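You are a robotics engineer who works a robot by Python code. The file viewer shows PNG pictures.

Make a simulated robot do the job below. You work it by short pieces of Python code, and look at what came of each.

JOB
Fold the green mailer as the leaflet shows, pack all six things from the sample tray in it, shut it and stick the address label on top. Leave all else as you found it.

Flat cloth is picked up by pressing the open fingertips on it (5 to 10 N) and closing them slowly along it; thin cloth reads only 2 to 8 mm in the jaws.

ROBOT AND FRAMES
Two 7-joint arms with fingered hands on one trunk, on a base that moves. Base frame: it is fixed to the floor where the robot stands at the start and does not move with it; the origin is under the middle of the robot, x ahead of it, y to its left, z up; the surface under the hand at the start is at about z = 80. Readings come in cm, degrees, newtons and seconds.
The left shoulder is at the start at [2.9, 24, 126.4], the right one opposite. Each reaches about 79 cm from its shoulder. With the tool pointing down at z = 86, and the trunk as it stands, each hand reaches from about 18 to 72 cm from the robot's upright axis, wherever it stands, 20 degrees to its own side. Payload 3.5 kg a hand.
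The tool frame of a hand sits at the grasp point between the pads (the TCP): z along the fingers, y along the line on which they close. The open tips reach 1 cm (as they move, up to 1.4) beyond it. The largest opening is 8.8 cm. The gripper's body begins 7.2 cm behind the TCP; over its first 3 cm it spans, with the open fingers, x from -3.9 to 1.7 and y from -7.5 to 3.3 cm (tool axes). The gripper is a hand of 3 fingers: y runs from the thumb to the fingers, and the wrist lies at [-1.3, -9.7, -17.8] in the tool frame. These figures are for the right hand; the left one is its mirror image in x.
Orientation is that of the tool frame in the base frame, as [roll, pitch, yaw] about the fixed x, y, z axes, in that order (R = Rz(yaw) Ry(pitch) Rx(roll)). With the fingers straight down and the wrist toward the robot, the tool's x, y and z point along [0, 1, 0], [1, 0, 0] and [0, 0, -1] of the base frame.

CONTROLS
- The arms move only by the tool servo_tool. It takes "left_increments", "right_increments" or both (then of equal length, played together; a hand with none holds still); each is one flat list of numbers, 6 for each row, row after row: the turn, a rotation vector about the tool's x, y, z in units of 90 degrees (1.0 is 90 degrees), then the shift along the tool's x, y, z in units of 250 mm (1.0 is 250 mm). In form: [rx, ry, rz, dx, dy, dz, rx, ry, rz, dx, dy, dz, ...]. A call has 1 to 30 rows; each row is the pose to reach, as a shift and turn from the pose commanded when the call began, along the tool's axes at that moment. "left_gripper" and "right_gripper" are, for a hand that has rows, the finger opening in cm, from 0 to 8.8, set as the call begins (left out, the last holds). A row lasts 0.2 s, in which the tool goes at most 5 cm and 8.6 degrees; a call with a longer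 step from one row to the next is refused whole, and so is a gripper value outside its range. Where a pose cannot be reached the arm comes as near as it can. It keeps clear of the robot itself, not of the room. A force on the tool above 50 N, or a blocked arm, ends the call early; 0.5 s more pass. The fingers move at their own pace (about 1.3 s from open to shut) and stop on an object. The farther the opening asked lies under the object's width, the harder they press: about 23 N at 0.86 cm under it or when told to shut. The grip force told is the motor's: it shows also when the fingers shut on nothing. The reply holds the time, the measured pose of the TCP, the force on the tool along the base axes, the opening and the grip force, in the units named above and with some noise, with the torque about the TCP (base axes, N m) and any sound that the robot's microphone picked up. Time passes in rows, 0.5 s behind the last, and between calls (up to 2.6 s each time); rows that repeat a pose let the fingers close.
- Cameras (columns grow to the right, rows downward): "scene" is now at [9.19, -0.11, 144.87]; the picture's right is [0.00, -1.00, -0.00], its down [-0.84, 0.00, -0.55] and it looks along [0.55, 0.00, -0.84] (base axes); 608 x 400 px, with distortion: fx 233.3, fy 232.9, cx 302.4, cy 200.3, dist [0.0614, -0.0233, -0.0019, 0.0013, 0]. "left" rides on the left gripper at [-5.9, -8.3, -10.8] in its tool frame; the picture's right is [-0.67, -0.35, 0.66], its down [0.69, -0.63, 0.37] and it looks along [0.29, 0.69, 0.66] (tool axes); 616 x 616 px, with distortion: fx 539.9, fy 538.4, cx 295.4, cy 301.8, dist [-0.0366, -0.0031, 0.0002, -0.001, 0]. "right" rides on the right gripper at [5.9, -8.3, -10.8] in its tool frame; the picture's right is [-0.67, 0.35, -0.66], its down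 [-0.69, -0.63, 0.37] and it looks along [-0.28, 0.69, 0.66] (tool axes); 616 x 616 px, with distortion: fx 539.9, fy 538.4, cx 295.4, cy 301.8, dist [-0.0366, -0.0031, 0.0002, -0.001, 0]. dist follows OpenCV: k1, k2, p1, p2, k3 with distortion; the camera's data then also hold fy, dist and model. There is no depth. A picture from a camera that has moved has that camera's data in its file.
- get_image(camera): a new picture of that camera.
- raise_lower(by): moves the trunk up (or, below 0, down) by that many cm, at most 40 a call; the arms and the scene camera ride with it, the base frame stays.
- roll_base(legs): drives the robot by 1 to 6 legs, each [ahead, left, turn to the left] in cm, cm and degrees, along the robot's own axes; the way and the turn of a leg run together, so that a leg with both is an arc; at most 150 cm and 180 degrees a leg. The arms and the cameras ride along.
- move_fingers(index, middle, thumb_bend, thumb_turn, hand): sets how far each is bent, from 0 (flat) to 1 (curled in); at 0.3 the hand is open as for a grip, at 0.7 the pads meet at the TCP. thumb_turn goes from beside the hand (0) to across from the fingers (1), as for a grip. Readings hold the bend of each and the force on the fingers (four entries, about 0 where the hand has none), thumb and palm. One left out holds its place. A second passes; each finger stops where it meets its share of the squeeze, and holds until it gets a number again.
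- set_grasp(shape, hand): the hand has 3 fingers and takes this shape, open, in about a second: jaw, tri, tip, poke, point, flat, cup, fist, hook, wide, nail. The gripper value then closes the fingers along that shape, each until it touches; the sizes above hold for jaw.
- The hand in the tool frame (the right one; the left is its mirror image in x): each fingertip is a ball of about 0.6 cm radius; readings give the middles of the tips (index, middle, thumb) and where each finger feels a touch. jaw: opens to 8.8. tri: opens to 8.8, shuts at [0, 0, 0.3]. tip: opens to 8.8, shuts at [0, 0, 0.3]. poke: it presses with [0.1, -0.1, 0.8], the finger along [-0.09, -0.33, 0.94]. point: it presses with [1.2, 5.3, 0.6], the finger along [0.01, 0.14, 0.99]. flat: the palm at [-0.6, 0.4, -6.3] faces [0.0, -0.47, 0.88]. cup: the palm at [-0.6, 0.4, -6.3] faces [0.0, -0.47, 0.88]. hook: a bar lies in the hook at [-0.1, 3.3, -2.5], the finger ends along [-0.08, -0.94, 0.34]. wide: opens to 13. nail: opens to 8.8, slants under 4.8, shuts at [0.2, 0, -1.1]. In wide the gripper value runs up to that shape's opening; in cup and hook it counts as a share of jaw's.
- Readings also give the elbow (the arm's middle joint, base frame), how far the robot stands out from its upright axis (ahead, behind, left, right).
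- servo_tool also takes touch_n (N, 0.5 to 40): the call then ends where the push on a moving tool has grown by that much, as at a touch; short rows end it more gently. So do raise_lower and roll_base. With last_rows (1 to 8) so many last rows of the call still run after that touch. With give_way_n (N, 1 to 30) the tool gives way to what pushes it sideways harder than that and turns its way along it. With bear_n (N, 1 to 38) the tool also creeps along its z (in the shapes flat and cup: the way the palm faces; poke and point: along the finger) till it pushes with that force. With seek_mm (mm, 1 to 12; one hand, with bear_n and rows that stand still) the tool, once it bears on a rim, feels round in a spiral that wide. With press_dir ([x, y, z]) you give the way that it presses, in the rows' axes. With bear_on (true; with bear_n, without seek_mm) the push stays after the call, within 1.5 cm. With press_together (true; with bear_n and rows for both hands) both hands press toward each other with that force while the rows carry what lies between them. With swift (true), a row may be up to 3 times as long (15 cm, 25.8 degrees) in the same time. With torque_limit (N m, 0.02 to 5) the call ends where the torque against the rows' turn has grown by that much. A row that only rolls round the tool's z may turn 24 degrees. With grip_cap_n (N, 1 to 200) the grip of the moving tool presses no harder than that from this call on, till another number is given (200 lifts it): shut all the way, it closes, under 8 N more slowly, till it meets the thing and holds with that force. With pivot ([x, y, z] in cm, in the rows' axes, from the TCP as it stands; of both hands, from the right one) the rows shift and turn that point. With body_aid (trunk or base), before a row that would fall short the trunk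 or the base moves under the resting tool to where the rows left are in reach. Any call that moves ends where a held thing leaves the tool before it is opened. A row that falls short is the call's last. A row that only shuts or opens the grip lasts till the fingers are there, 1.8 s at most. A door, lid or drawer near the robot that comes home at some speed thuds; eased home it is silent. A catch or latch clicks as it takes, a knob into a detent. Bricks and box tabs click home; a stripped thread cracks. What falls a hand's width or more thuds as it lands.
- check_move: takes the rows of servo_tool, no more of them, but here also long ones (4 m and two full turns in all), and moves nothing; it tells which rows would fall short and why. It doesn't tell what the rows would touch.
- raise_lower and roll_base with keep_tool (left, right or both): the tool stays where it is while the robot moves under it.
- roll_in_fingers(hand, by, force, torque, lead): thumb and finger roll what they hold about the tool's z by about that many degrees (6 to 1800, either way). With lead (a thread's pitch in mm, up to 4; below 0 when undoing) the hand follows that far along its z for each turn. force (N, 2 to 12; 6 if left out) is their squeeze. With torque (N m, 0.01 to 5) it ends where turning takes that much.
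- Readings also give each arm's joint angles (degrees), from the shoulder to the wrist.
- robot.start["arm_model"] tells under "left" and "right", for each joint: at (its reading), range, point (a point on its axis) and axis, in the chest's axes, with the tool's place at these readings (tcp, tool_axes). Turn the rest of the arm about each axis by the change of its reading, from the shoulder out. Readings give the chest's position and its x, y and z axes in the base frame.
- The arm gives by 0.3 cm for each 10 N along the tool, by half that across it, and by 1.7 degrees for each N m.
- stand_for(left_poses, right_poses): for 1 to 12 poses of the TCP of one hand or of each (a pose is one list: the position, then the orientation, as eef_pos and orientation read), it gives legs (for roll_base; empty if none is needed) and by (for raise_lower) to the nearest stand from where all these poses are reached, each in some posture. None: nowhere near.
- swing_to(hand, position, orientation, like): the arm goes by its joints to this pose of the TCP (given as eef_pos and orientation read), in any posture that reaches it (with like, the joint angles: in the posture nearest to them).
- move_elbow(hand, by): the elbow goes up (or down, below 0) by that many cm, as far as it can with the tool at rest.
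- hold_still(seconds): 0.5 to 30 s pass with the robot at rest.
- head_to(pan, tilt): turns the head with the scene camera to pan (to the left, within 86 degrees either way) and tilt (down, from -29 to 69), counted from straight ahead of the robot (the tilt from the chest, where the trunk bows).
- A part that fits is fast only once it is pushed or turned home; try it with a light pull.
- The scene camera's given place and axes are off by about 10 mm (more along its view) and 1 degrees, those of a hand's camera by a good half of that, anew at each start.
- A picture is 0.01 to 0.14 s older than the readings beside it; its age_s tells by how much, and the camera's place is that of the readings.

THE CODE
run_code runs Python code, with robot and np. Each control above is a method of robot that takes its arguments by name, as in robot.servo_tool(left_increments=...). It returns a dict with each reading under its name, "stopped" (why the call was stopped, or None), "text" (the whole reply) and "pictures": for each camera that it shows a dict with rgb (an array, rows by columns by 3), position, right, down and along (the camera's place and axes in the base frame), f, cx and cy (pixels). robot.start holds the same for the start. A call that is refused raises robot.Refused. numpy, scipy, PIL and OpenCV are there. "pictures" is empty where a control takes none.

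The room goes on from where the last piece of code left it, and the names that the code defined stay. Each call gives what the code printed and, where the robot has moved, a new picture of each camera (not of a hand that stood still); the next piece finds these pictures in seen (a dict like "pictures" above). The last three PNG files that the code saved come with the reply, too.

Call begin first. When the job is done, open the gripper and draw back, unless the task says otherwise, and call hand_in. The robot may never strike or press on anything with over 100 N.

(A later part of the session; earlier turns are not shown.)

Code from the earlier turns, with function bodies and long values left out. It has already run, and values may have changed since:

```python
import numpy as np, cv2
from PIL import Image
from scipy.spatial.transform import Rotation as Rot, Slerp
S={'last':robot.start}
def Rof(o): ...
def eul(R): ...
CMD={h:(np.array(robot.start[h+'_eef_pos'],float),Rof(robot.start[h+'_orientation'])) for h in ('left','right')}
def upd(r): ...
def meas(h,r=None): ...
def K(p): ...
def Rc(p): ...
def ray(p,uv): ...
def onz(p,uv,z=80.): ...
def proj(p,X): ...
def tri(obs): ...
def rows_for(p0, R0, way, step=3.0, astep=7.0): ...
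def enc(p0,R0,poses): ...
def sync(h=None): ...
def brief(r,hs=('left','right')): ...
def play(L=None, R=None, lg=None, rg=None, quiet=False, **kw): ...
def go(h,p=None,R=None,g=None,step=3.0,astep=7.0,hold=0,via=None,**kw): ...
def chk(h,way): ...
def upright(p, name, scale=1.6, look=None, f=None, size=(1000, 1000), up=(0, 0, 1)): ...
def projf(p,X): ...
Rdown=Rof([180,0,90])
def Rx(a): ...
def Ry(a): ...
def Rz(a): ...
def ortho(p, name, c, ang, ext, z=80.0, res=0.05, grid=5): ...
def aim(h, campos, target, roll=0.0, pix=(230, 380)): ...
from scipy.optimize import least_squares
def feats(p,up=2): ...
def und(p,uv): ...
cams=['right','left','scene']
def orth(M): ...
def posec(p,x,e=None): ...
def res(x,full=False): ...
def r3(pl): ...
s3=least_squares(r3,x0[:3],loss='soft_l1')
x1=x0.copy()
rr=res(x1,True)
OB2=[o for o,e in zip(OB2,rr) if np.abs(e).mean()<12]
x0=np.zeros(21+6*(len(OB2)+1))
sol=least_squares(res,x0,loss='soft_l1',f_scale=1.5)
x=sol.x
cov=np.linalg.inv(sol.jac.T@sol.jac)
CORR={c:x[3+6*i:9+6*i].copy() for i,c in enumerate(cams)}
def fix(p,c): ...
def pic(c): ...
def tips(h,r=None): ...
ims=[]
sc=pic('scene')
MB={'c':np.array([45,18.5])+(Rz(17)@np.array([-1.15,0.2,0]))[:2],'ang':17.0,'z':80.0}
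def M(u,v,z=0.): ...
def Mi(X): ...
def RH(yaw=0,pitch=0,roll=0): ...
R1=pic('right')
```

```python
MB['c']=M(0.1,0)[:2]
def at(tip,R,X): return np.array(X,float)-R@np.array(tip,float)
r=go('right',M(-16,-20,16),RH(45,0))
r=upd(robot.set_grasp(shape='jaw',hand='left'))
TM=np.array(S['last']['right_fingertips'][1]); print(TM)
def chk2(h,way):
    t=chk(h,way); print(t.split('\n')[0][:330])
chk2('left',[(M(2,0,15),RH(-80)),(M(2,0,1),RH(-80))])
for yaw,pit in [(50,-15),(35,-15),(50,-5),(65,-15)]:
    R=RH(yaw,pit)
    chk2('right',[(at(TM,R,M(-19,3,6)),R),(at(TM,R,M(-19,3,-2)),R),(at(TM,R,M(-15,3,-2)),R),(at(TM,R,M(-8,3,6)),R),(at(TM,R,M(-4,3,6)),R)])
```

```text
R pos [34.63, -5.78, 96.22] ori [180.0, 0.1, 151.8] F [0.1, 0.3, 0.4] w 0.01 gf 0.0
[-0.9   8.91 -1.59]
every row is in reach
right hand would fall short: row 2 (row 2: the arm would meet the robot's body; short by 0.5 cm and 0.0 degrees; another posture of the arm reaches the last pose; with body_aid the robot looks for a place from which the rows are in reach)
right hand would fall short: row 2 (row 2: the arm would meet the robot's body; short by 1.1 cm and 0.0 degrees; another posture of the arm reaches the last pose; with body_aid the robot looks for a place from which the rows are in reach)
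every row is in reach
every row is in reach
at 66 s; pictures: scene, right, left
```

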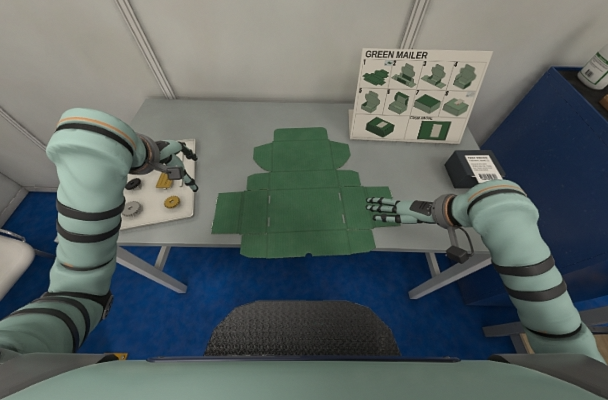

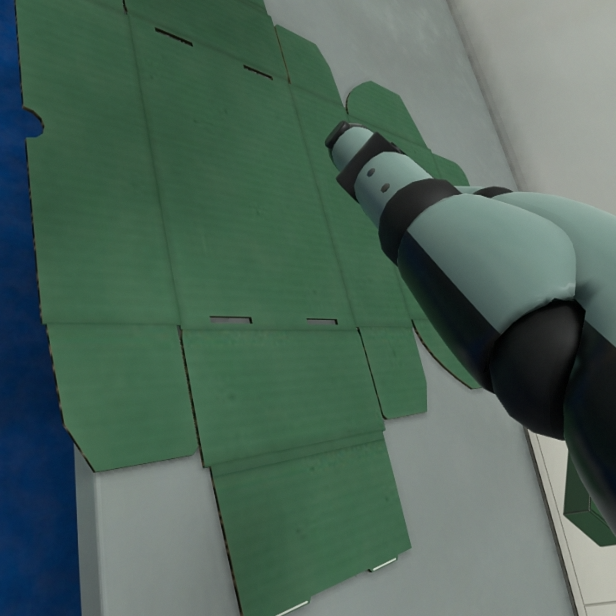

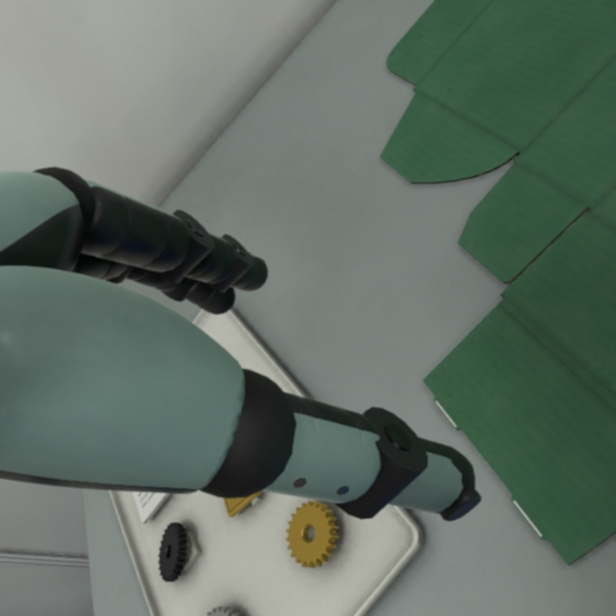

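```python
r=go('left',M(4,2,12),RH(-85),g=8.8)
print(r['left_fingertips'],r['left_bend'])
r=go('left',M(4,2,2.5))
r=go('left',M(4,2,0),step=0.2,touch_n=3)
print(Mi(tips('left')),r['left_finger forces'])
print(r['text'])
```

```text
L pos [47.35, 21.51, 92.17] ori [-179.8, -0.1, 22.1] F [0.2, -0.4, -1.0] w 8.63 gf 0.1
[[-0.44, 4.89, 0.25], [0.9, 5.06, 0.33], [0.03, -4.96, 0.03]] [0.31, 0.3, 0.3, 0.97]
L pos [47.43, 21.62, 82.65] ori [-179.8, -0.1, 22.2] F [-0.1, -0.8, -0.5] w 8.63 gf 0.1
L pos [47.32, 21.41, 81.37] ori [-179.9, -0.1, 22.2] F [0.6, -0.5, 0.3] w 8.63 gf 0.1
STOPPED: stopped in row 9 (left hand): the force on the tool changed by as much as was asked; the commanded pose now lies on the row's line, as far along as the tool got
[[ 4.12 -3.    1.11]
 [ 5.47 -3.05  1.03]
 [ 3.7   6.85  1.35]] [0.1, 0.3, 0.1, 0.0, 0.0, 0.1]
time_s: 73.0
left_eef_pos: [47.32, 21.41, 81.37]
left_orientation: [-179.9, -0.1, 22.2]
left_contact_force: [0.6, -0.5, 0.3]
left_moment: [-0.03, -0.01, -0.02]
left_grip_width: 8.63
left_finger_force: 0.1
left_shape: jaw
left_bend: [0.31, 0.3, 0.3, 0.97]
left_finger forces: [0.1, 0.3, 0.1, 0.0, 0.0, 0.1]
left_fingertips: [[-0.44, 4.89, 0.25], [0.9, 5.06, 0.33], [0.03, -4.96, 0.03]]
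left_joint angles: [48.6, 4.6, -27.1, 40.1, 81.4, -72.1, -48.5]
left_elbow: [17.5, 34.96, 107.24]
right_eef_pos: [34.58, -5.78, 96.09]
right_orientation: [180.0, 0.1, 151.8]
right_contact_force: [0.5, -0.2, -1.0]
right_moment: [-0.01, 0.0, -0.01]
right_grip_width: 0.01
right_finger_force: 0.0
right_shape: flat
right_bend: [0.02, 0.0, 0.7, 0.0]
right_finger forces: [0.0, 0.1, 0.0, 0.1, 0.1, 0.0]
right_fingertips: [[0.95, 7.8, -1.72], [-0.9, 8.91, -1.59], [3.5, 4.57, -3.97]]
right_joint angles: [-0.4, 35.0, -2.9, 132.9, 84.2, -102.3, 15.6]
right_elbow: [10.82, -31.24, 101.68]
left joints allow a turn about the tool's z of: [10.0, -90.0]
trunk travel left (down, up): [-33.9, 11.6]
robot x, y, heading: [-2.98, 7.77, 14.2]
stands out: [57.6, 26.5, 30.1, 48.6]
chest position: [-4.56, 7.25, 126.34]
chest axes: [[0.9687, 0.2449, -0.0393], [-0.2451, 0.9695, 0.001], [0.0383, 0.0087, 0.9992]]
head pan, tilt: [0.0, 54.5]
stopped in row 9 (left hand): the force on the tool changed by as much as was asked; the commanded pose now lies on the row's line, as far along as the tool got
at 73 s; pictures: scene, left
```

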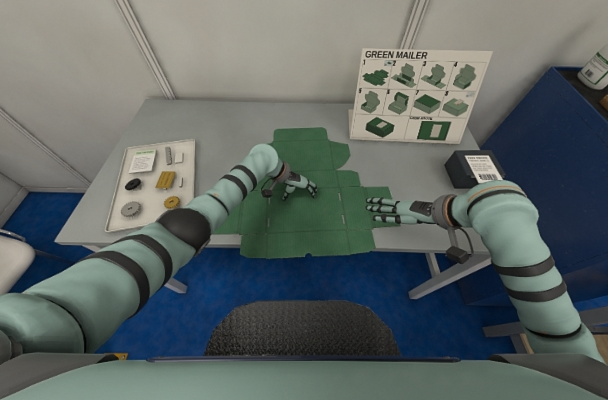

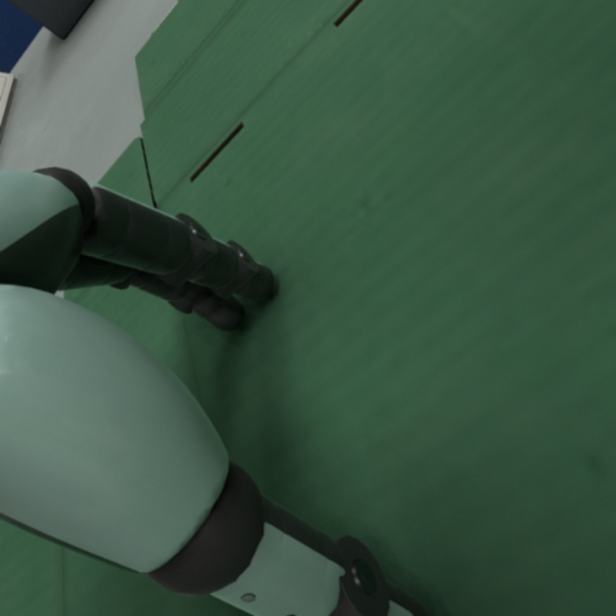

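```python
def bear(h,n,rows=6,R=None,**kw):
    p,R0=CMD[h]; R=R0 if R is None else R
    W=rows_for(p,R0,[(p,R)])+[(p,R)]*rows
    return play(**{('L' if h=='left' else 'R'):W},bear_n=n,bear_on=True,**kw)
r=bear('left',8,R=CMD['left'][1]@Rx(-1.5))
print(Mi(tips('left')),r['left_finger forces'],r['left_bend'])
RF=RH(55,-10)
def tipgo(h,tip,R,X,**kw): return go(h,at(tip,R,M(*X)),R,**kw)
r=tipgo('right',TM,RF,(-19.5,3,8))
r=tipgo('right',TM,RF,(-19.5,3,-1.8),step=2)
print(Mi(tips('right')))
```

```text
L pos [47.47, 21.4, 81.07] ori [178.3, 0.0, 22.3] F [-0.2, 1.0, 6.3] w 8.63 gf 0.1
[[ 4.27 -3.06  0.97]
 [ 5.62 -3.11  0.89]
 [ 3.74  7.05  0.8 ]] [0.1, 5.4, 0.0, 0.1, 2.1, 0.1] [0.31, 0.3, 0.33, 0.97]
R pos [21.19, 7.39, 85.06] ori [170.1, 0.3, 162.1] F [-0.8, 0.1, 0.4] w 0.01 gf 0.1
R pos [21.29, 7.54, 75.24] ori [170.0, 0.3, 162.0] F [-0.2, 0.6, 0.8] w 0.01 gf 0.0
[[-21.39   2.85  -1.72]
 [-19.23   2.71  -1.64]
 [-25.53   1.39  -0.08]]
at 79 s; pictures: scene, right, left
```

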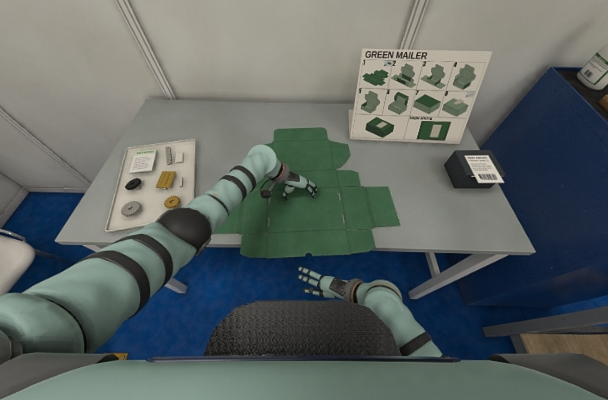

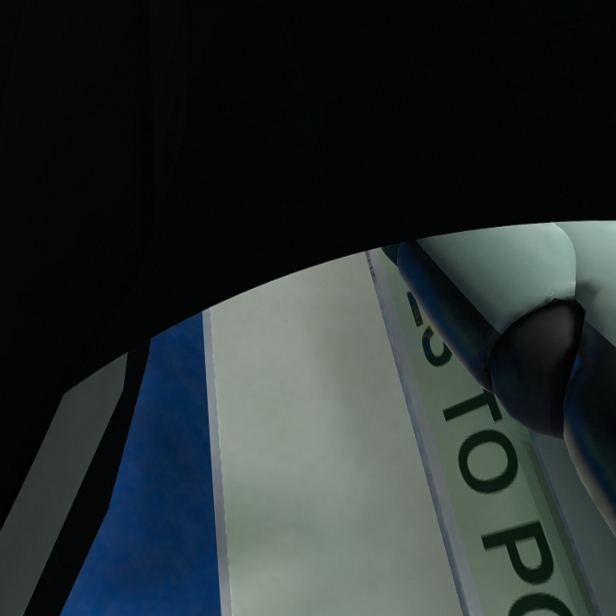

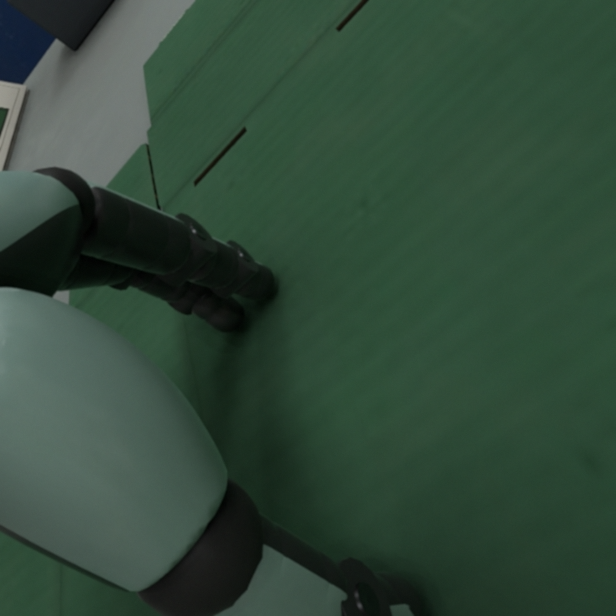

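```python
def arc_front(th,r=6.6,v=3,off=0.8):
    t=np.radians(th); return (-8.2-r*np.cos(t)-off*np.sin(t), v, 0.2+r*np.sin(t)-off*np.cos(t))
def tippath(h,tip,pts,R,step=1.0,astep=5,hold=1,**kw):
    Rs=R if isinstance(R,list) else [R]*len(pts)
    way=[(at(tip,Q,M(*X)),Q) for X,Q in zip(pts,Rs)]
    W=rows_for(*CMD[h],way,step,astep); W+=[W[-1]]*hold
    return play(**{('L' if h=='left' else 'R'):W},**kw)
r=tippath('right',TM,[(-15.1,3,-1.8),(-15.1,3,-0.5)]+[arc_front(t) for t in range(10,51,5)],RF)
print(Mi(tips('right')),r['right_finger forces'],r['left_contact_force'])
```

```text
R pos [27.37, 9.2, 81.68] ori [170.0, 0.5, 162.4] F [-4.6, -2.7, -2.5] w 0.01 gf 0.2
[[-15.14   2.69   4.72]
 [-13.01   2.44   4.82]
 [-19.28   1.21   6.35]] [0.1, 5.2, 0.0, 0.0, 0.0, 0.1] [3.8, 1.8, 11.2]
at 85 s; pictures: scene, right, left
```

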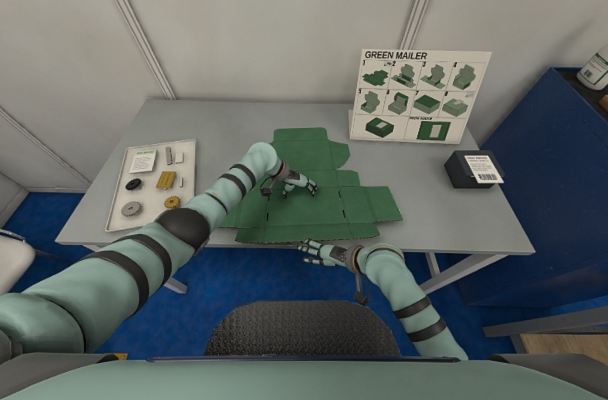

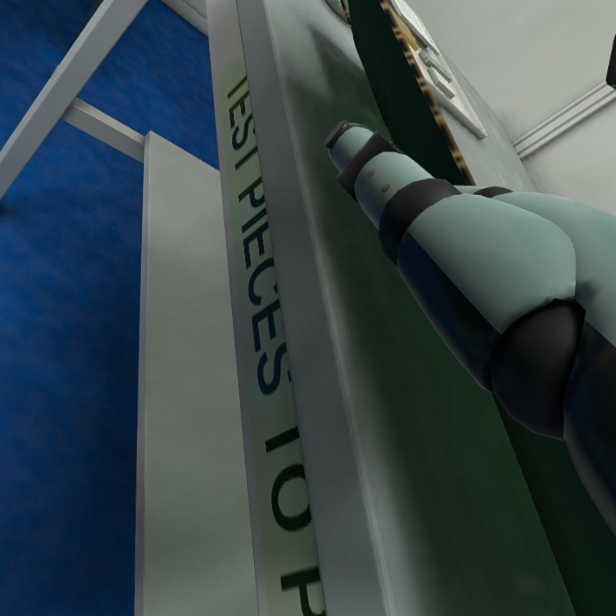

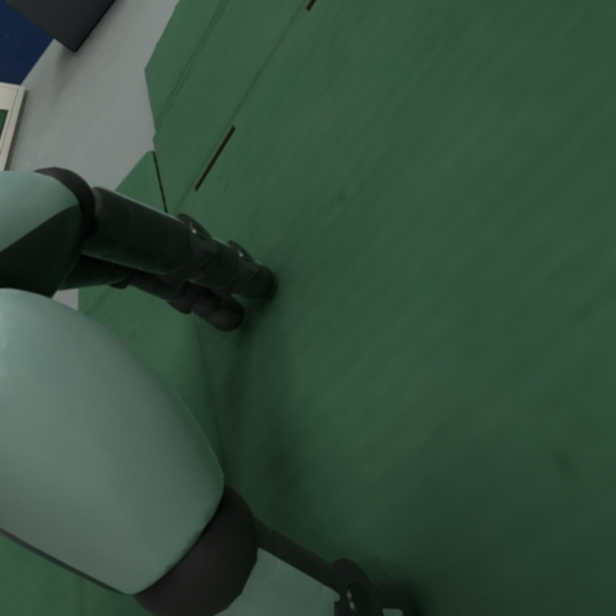

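```python
A={'F':0,'B':0,'L':0,'T':0,'eFl':0,'eFr':0,'eBl':0,'eBr':0,'Sl':0,'Sr':0,'Rl':0,'Rr':0,'Il':0,'Ir':0,'Dl':0,'Dr':0,'pitch':0,'roll':0,'dz':0}
def hinge(T,o,ax,a):
    R=Rot.from_rotvec(np.array(ax,float)*np.radians(a)).as_matrix(); H=np.eye(4);H[:3,:3]=R;H[:3,3]=np.array(o)-R@np.array(o); return T@H
def model(A):
    # flat coordinates (u,v), mid-plane z=0 ; returns dict name->(T,polygon)
    T0=np.eye(4);T0[2,3]=0.1+A.get('dz',0)
    T0=hinge(T0,(8.2 if A['pitch']>0 else -8.2,0,0),(0,1,0),A['pitch']); T0=hinge(T0,(0,-12.65*np.sign(A['roll']),0),(1,0,0),A['roll'])
    P={'base':(T0,[(-8.2,-12.65),(8.2,-12.65),(8.2,12.65),(-8.2,12.65)])}
    TF=hinge(T0,(-8.2,0,0),(0,1,0),A['F']); P['F']=(TF,[(-8.2,-12.35),(-16.3,-12.35),(-16.3,12.35),(-8.2,12.35)])
    TB=hinge(T0,(8.2,0,0),(0,-1,0),A['B']); P['B']=(TB,[(8.2,-12.35),(16.3,-12.35),(16.3,12.35),(8.2,12.35)])
    TL=hinge(TB,(16.3,0,0),(0,-1,0),A['L']); P['L']=(TL,[(16.3,-11.55),(32.4,-11.55),(32.4,11.55),(16.3,11.55)])
    TT=hinge(TL,(32.4,0,0),(0,-1,0),A['T']); P['T']=(TT,[(32.4,-11),(38.3,-11),(39.4,-10.5),(39.8,-9.4),(39.8,9.4),(39.4,10.5),(38.3,11),(32.4,11)])
    for s,n in ((1,'l'),(-1,'r')):
        P['eF'+n]=(hinge(TF,(0,12.35*s,0),(s,0,0),A['eF'+n]),[(-8.45,12.35*s),(-8.45,19.7*s),(-8.8,20.05*s),(-14.6,20.05*s),(-15.8,17.5*s),(-16.1,12.35*s)])
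        P['eB'+n]=(hinge(TB,(0,12.35*s,0),(s,0,0),A['eB'+n]),[(8.45,12.35*s),(8.45,19.7*s),(8.8,20.05*s),(14.6,20.05*s),(15.8,17.5*s),(16.1,12.35*s)])
        TS=hinge(T0,(0,12.65*s,0),(s,0,0),A['S'+n]); P['S'+n]=(TS,[(-8.3,12.65*s),(-8.3,20.8*s),(8.3,20.8*s),(8.3,12.65*s)])
        TR=hinge(TS,(0,20.8*s,0),(s,0,0),A['R'+n]); P['R'+n]=(TR,[(-7.9,20.8*s),(-7.9,21.45*s),(7.9,21.45*s),(7.9,20.8*s)])
        TI=hinge(TR,(0,21.45*s,0),(s,0,0),A['I'+n]); P['I'+n]=(TI,[(-7.9,21.45*s),(-7.7,29.2*s),(7.7,29.2*s),(7.9,21.45*s)])
        P['D'+n]=(hinge(TL,(0,11.55*s,0),(s,0,0),A['D'+n]),[(16.6,11.55*s),(17.3,13.8*s),(19.5,16.3*s),(23.3,18.6*s),(29.2,18.6*s),(31.6,11.55*s)])
    return P
def pt(A,name,u,v,w=0.):
    T=model(A)[name][0]; return (T@np.array([u,v,w,1.]))[:3]
def draw(p,A,name,sc=3,crop=None,only=None,gam=0.7,marks=[]):
    im=cv2.resize(p['rgb'],None,fx=sc,fy=sc,interpolation=cv2.INTER_CUBIC)
    im=np.clip((im/255.)**gam*255,0,255).astype(np.uint8)
    if A:
      for k,(T,poly) in model(A).items():
        if only and k not in only: continue
        X=np.array([M(*(T@np.array([a,b,0,1.]))[:3]) for a,b in poly+[poly[0]]])
        XX=np.concatenate([np.linspace(X[i],X[i+1],12) for i in range(len(X)-1)])
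        uv=projf(p,XX); ok=uv[:,0]>-99; uv=(uv+0.5)*sc-0.5
        for i in range(len(uv)-1):
            if ok[i] and ok[i+1]: cv2.line(im,tuple(np.round(uv[i]*16).astype(int)),tuple(np.round(uv[i+1]*16).astype(int)),(255,40,40),1,cv2.LINE_AA,4)
    for X in marks:
        u=(projf(p,np.array([X]))[0]+0.5)*sc-0.5; cv2.drawMarker(im,(int(u[0]),int(u[1])),(255,255,0),cv2.MARKER_CROSS,10,1)
    if crop: im=im[int(crop[1]*sc):int(crop[3]*sc),int(crop[0]*sc):int(crop[2]*sc)]
    if name: Image.fromarray(im).save(name)
    return im
sc=pic('scene')
_=draw(sc,dict(A,F=50),'d.png',sc=5,crop=(195,115,420,275))
```

```text
at 87 s; pictures: d.png
```

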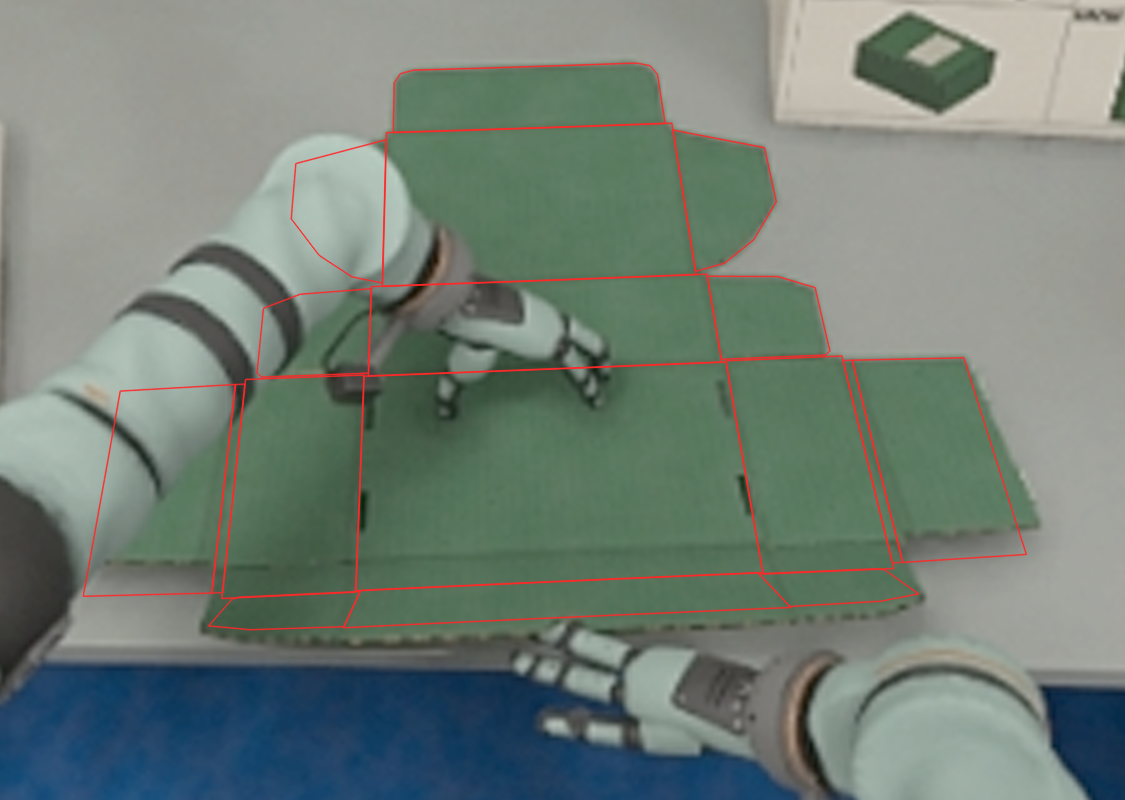

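```python
r=tippath('right',TM,[arc_front(t) for t in range(45,9,-5)]+[(-15.2,3,-0.8)],RF)
r=go('left',CMD['left'][0]+[0,0,2.5])
sc=pic('scene')
_=draw(sc,dict(A,F=0),'d.png',sc=5,crop=(195,115,420,275))
```

```text
R pos [25.22, 8.59, 76.12] ori [170.0, 0.2, 161.9] F [0.2, 0.0, -1.5] w 0.01 gf 0.1
L pos [47.26, 21.4, 83.33] ori [178.6, -0.1, 22.0] F [0.3, -0.1, -0.1] w 8.18 gf 0.0
at 93 s; pictures: scene, right, left, d.png
```

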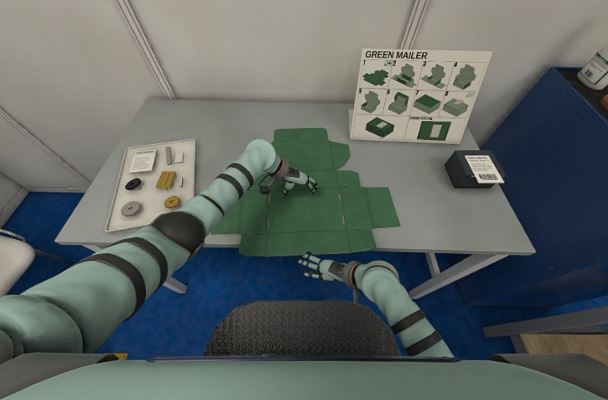

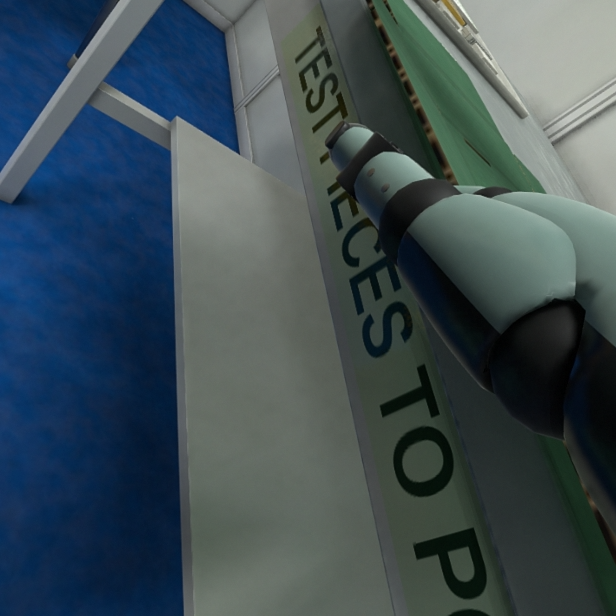

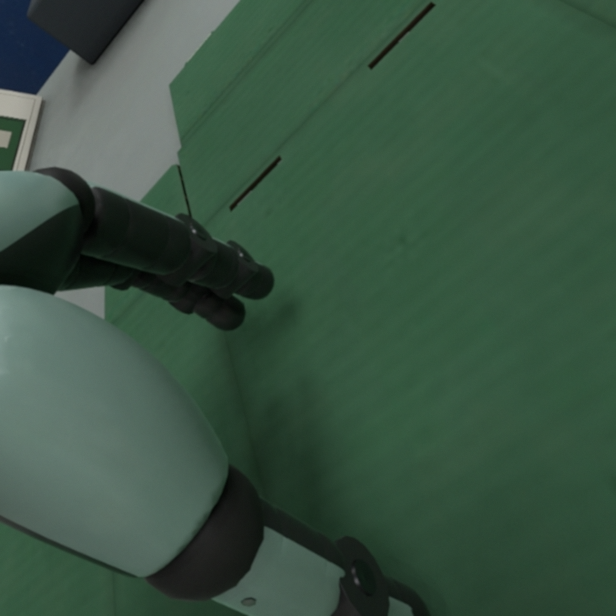

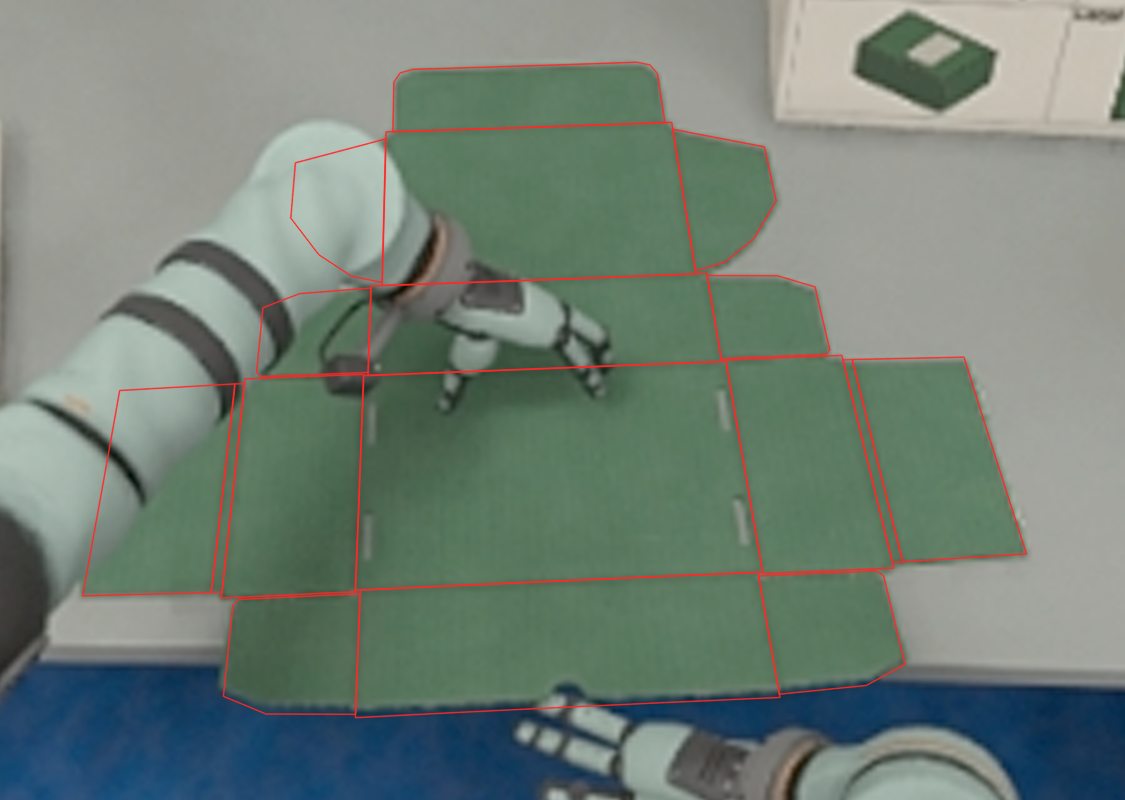

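```python
RL=RH(-85)@Rx(-1.5)
r=go('left',M(-2.5,2,3.3),RL)
r=go('left',M(-2.5,2,1.3),RL,step=0.7)
r=bear('left',10)
print(Mi(tips('left')),r['left_finger forces'])
r=tippath('right',TM,[arc_front(t) for t in range(10,51,5)],RF)
print(r['right_finger forces'],r['left_contact_force'])
r=tippath('right',TM,[arc_front(t) for t in range(55,91,5)],RF)
print(Mi(tips('right')),r['right_finger forces'],r['left_contact_force'])
sc=pic('scene')
_=draw(sc,dict(A,F=90),'d.png',sc=5,crop=(195,115,420,275))
```

```text
L pos [40.87, 19.61, 82.96] ori [178.7, 0.1, 21.9] F [0.4, 1.1, -0.8] w 8.62 gf 0.1
L pos [40.76, 19.74, 81.15] ori [178.6, 0.1, 21.8] F [0.3, -0.2, 1.1] w 8.62 gf 0.1
L pos [40.73, 19.62, 81.1] ori [178.3, -0.1, 21.8] F [0.0, 2.0, 10.7] w 8.38 gf 0.1
[[-2.73 -2.8   0.99]
 [-1.38 -2.8   0.92]
 [-3.08  7.1   0.85]] [0.1, 8.0, 0.0, 0.1, 2.6, 0.0]
R pos [27.28, 9.22, 81.65] ori [170.2, 0.3, 162.3] F [-2.7, -1.2, -2.4] w 0.01 gf 0.2
[0.0, 3.4, 0.1, 0.0, 0.0, 0.0] [-0.5, 2.4, 10.9]
R pos [31.08, 10.51, 83.74] ori [170.0, 0.5, 162.4] F [-3.4, -1.0, -1.0] w 0.01 gf 0.1
[[-11.13   2.84   6.81]
 [ -9.04   2.66   6.88]
 [-15.35   1.38   8.41]] [0.0, 3.4, 0.0, 0.1, 0.0, 0.0] [1.2, 2.4, 12.1]
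at 103 s; pictures: scene, right, left, d.png
```

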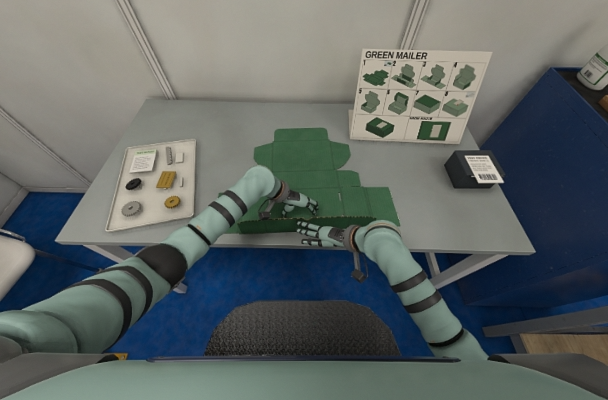

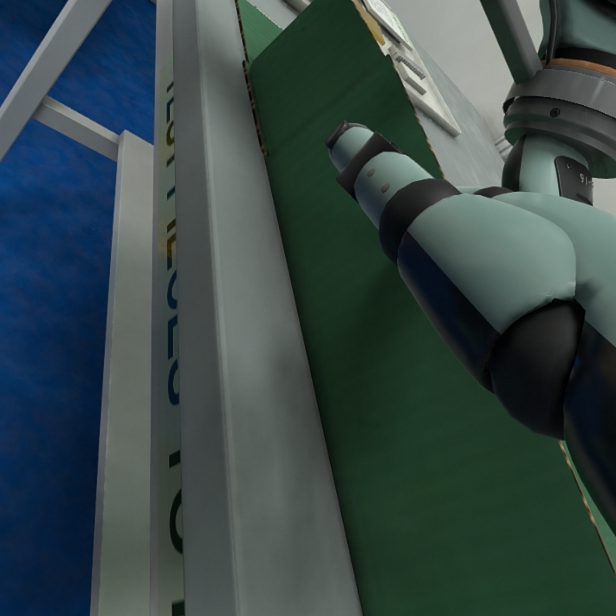

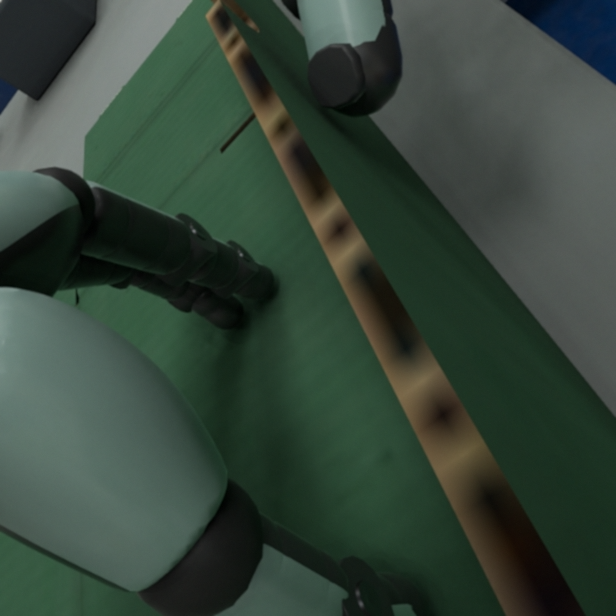

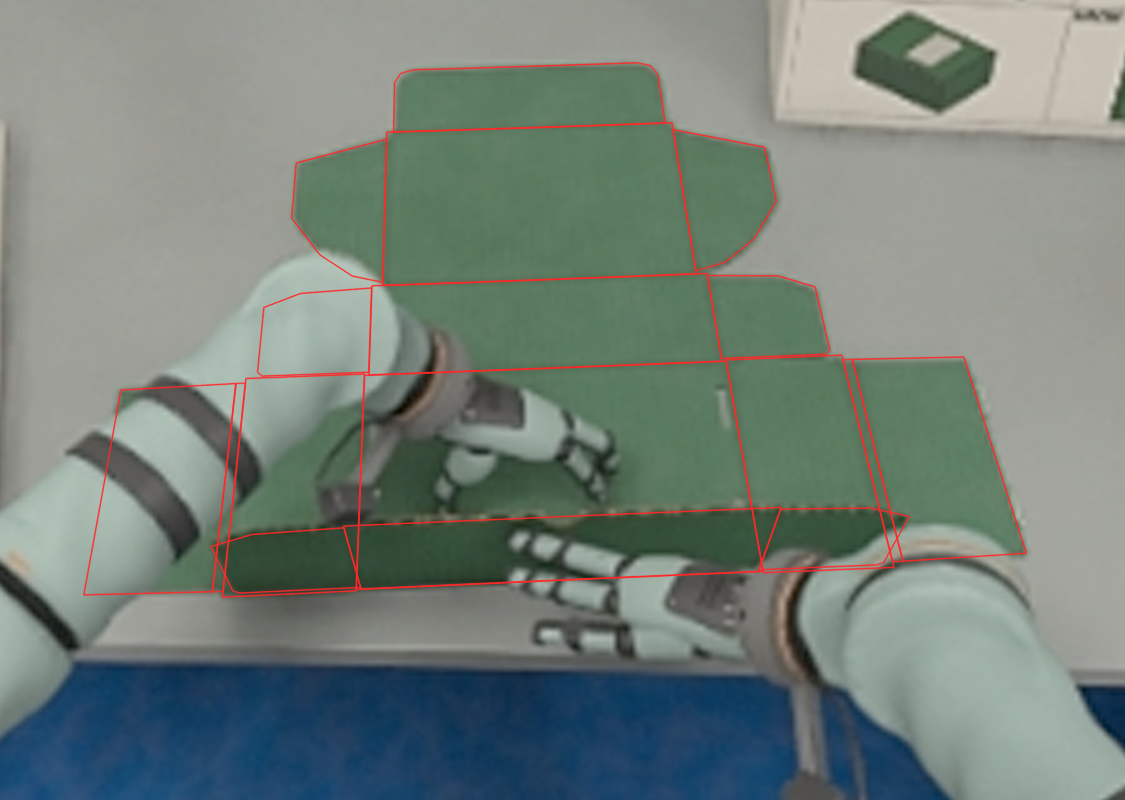

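```python
log=[]
for t in (80,70,60,50):
    r=tippath('right',TM,[arc_front(t)],RF,quiet=True); log.append((t,r['right_finger forces'][1]))
print(log)
sc=pic('scene')
_=draw(sc,dict(A,F=60),'d.png',sc=5,crop=(195,165,420,275))
```

```text
[(80, 1.8), (70, 0.7), (60, 0.0), (50, 0.0)]
at 109 s; pictures: scene, right, d.png
```

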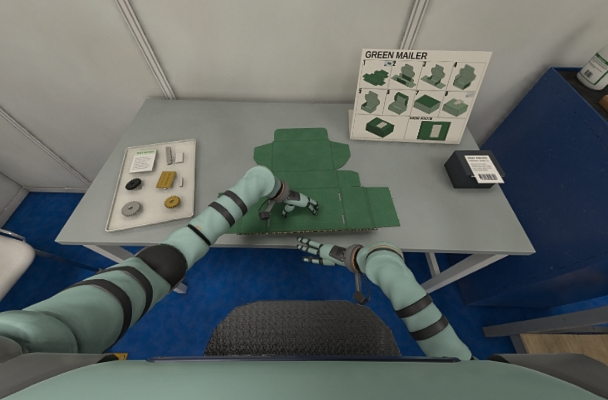

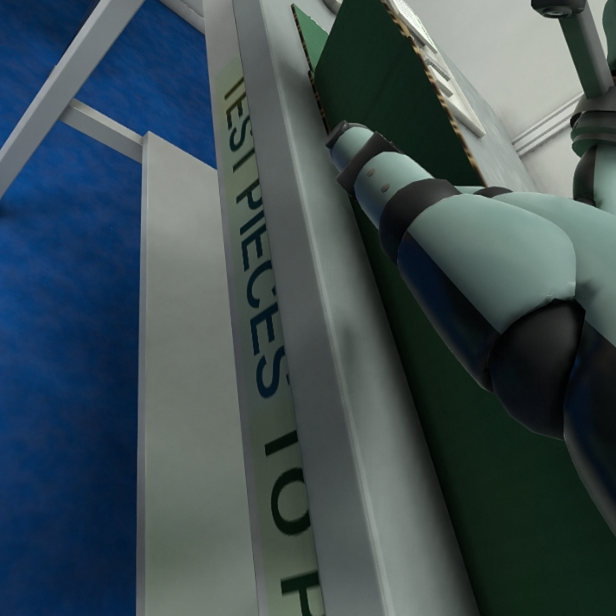

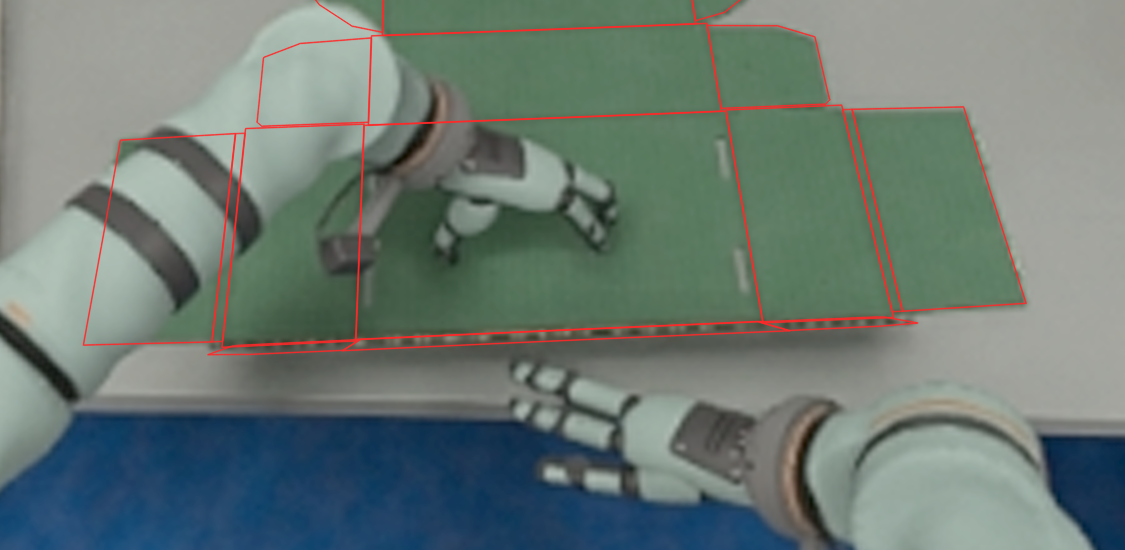

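```python
r=go('left',CMD['left'][0]+[0,0,2],quiet=True)
r=go('left',M(0.5,2,3),RL,quiet=True)
r=go('left',M(0.5,2,1.3),RL,step=0.7,quiet=True)
r=bear('left',11)
r=tippath('right',TM,[arc_front(t) for t in list(range(55,116,5))+[116]],RF)
print(Mi(tips('right')),r['right_finger forces'],r['left_contact_force'])
sc=pic('scene'); im1=draw(sc,dict(A,F=116),None,sc=5,crop=(195,165,420,255))
r=tippath('right',TM,[arc_front(t) for t in range(110,69,-5)],RF)
sc=pic('scene'); im2=draw(sc,dict(A,F=90),None,sc=5,crop=(195,165,420,255))
Image.fromarray(np.vstack([im1,im2])).save('d.png')
```

```text
L pos [44.04, 20.58, 80.99] ori [178.0, -0.3, 21.9] F [-2.0, 3.6, 11.2] w 8.47 gf 0.0
R pos [33.98, 11.38, 83.44] ori [169.8, 0.5, 162.5] F [-3.0, 0.5, 0.9] w 0.01 gf 0.0
[[ -8.1    2.9    6.56]
 [ -6.13   2.84   6.7 ]
 [-12.34   1.35   8.13]] [0.1, 3.3, 0.0, 0.0, 0.0, 0.0] [1.3, 1.2, 10.3]
R pos [29.1, 9.93, 83.12] ori [170.0, 0.1, 162.0] F [-0.2, -0.5, 0.5] w 0.01 gf 0.1
at 122 s; pictures: scene, right, left, d.png
```

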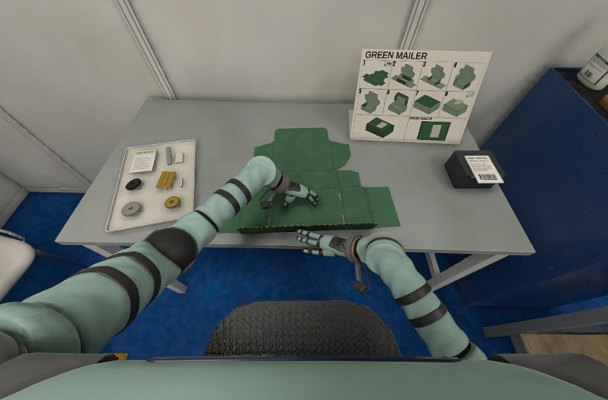

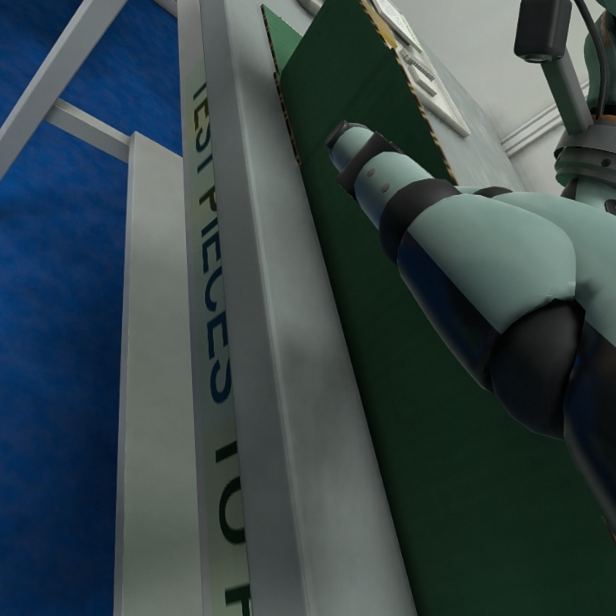

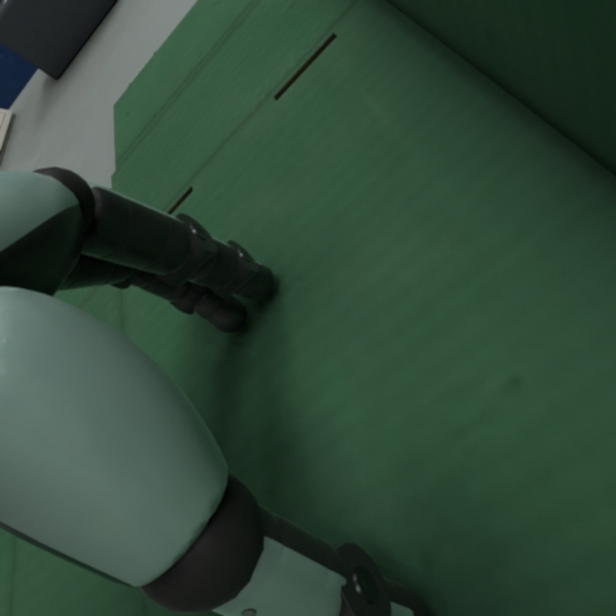

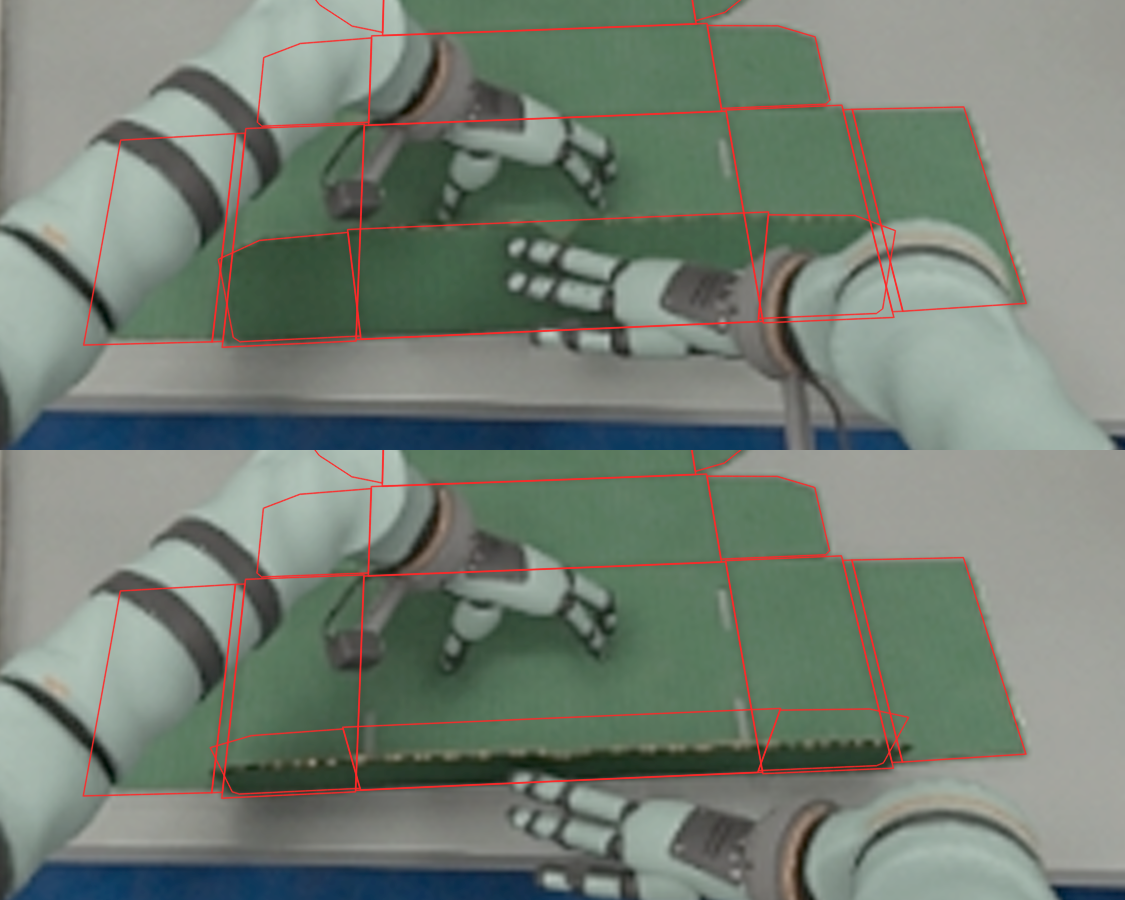

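```python
log=[]
def ff(h,i=1,s=0.5):
    r=upd(robot.hold_still(seconds=s)); return r[h+'_finger forces'][i]
for t in (70,76,82,90,98,106,116):
    r=tippath('right',TM,[arc_front(t)],RF,quiet=True); log.append((t,r['right_finger forces'][1]))
for k in range(4): log.append(('hold',ff('right',1,4)))
for t in (110,104,98,92,86,80,74,66):
    r=tippath('right',TM,[arc_front(t)],RF,quiet=True); log.append((t,r['right_finger forces'][1]))
print(log)
sc=pic('scene'); im2=draw(sc,dict(A,F=80),'d.png',sc=5,crop=(195,165,420,255))
```

```text
[(70, 0.0), (76, 0.6), (82, 0.8), (90, 1.4), (98, 1.8), (106, 2.4), (116, 2.9), ('hold', 2.1), ('hold', 2.0), ('hold', 2.0), ('hold', 2.1), (110, 1.3), (104, 1.3), (98, 0.5), (92, 0.2), (86, 0.0), (80, 0.0), (74, 0.0), (66, 0.0)]
at 152 s; pictures: scene, right, left, d.png
```

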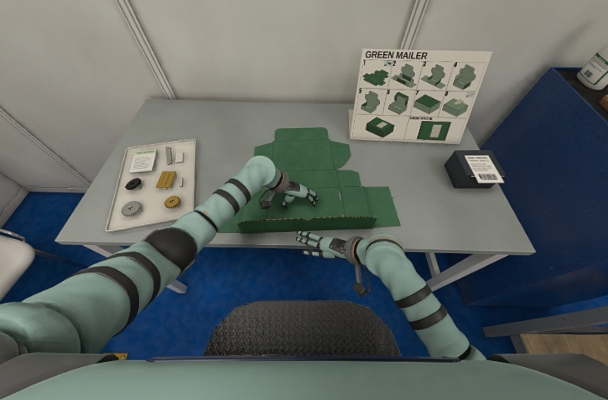

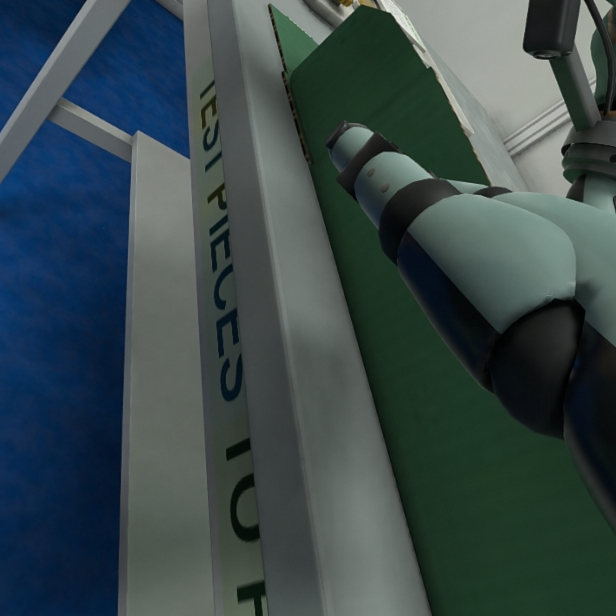

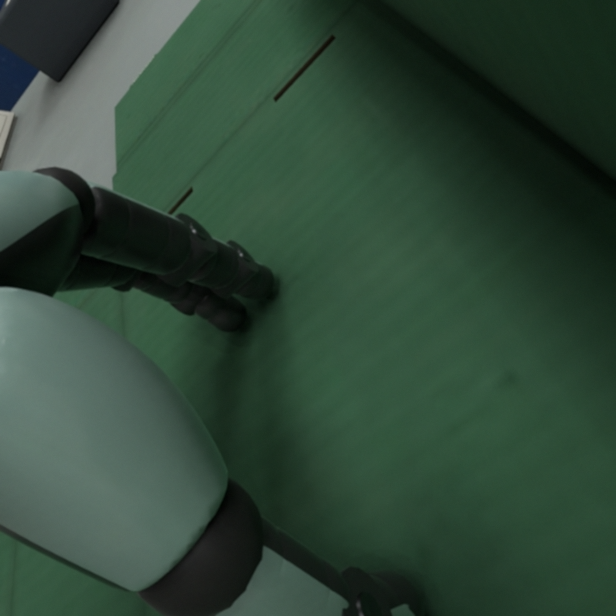

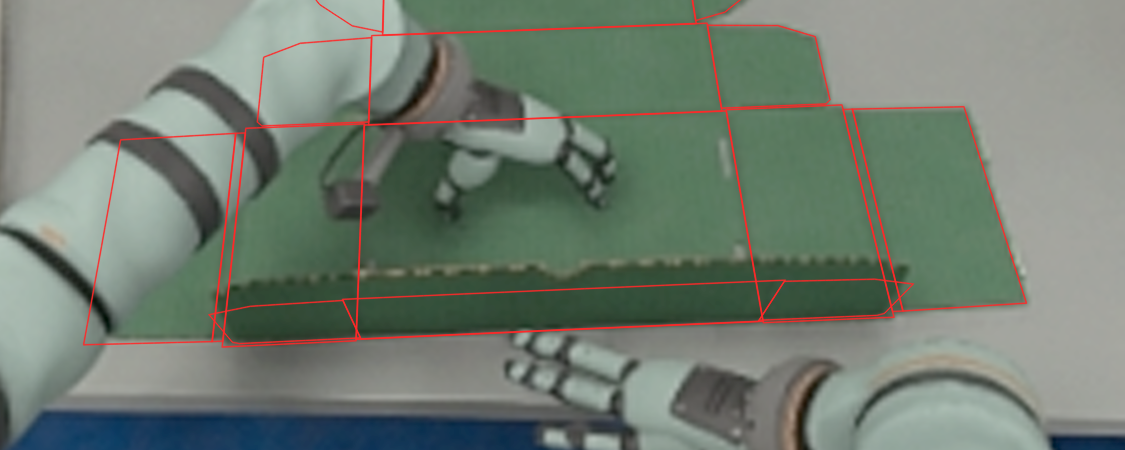

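```python
r=tipgo('right',TM,RF,(-15,-3,12),quiet=True)
r=go('right',M(-12,-32,20),RH(45,0))
p0,R0=CMD['left']
cM=M(0,0,0)
newc=M(-8.4,0,0)
Rr=Rz(-3)
p1=newc+Rr@(p0-cM); R1_=Rr@R0
W=rows_for(p0,R0,[(p1,R1_)],0.5,1)
r=play(L=[(p0,R0)]*3+W+[W[-1]]*2,bear_n=6)
MB['c']=newc[:2]; MB['ang']=14.0
r=go('left',CMD['left'][0]+[0,0,14],quiet=True)
r=go('left',M(0,36,22),RH(-45))
sc=pic('scene'); im2=draw(sc,dict(A,F=90),'d.png',sc=5,crop=(185,125,430,285))
```

```text
R pos [41.94, -16.22, 100.03] ori [179.9, 0.2, 151.9] F [-0.4, 0.1, 0.0] w 0.01 gf 0.1
L pos [36.16, 17.98, 81.05] ori [178.9, -0.2, 19.1] F [1.5, 0.2, 6.3] w 7.6 gf 0.1
L pos [27.24, 50.95, 102.01] ori [-179.6, 0.2, 58.4] F [-0.3, 0.2, 0.8] w 7.99 gf 0.1
at 168 s; pictures: scene, right, left, d.png
```

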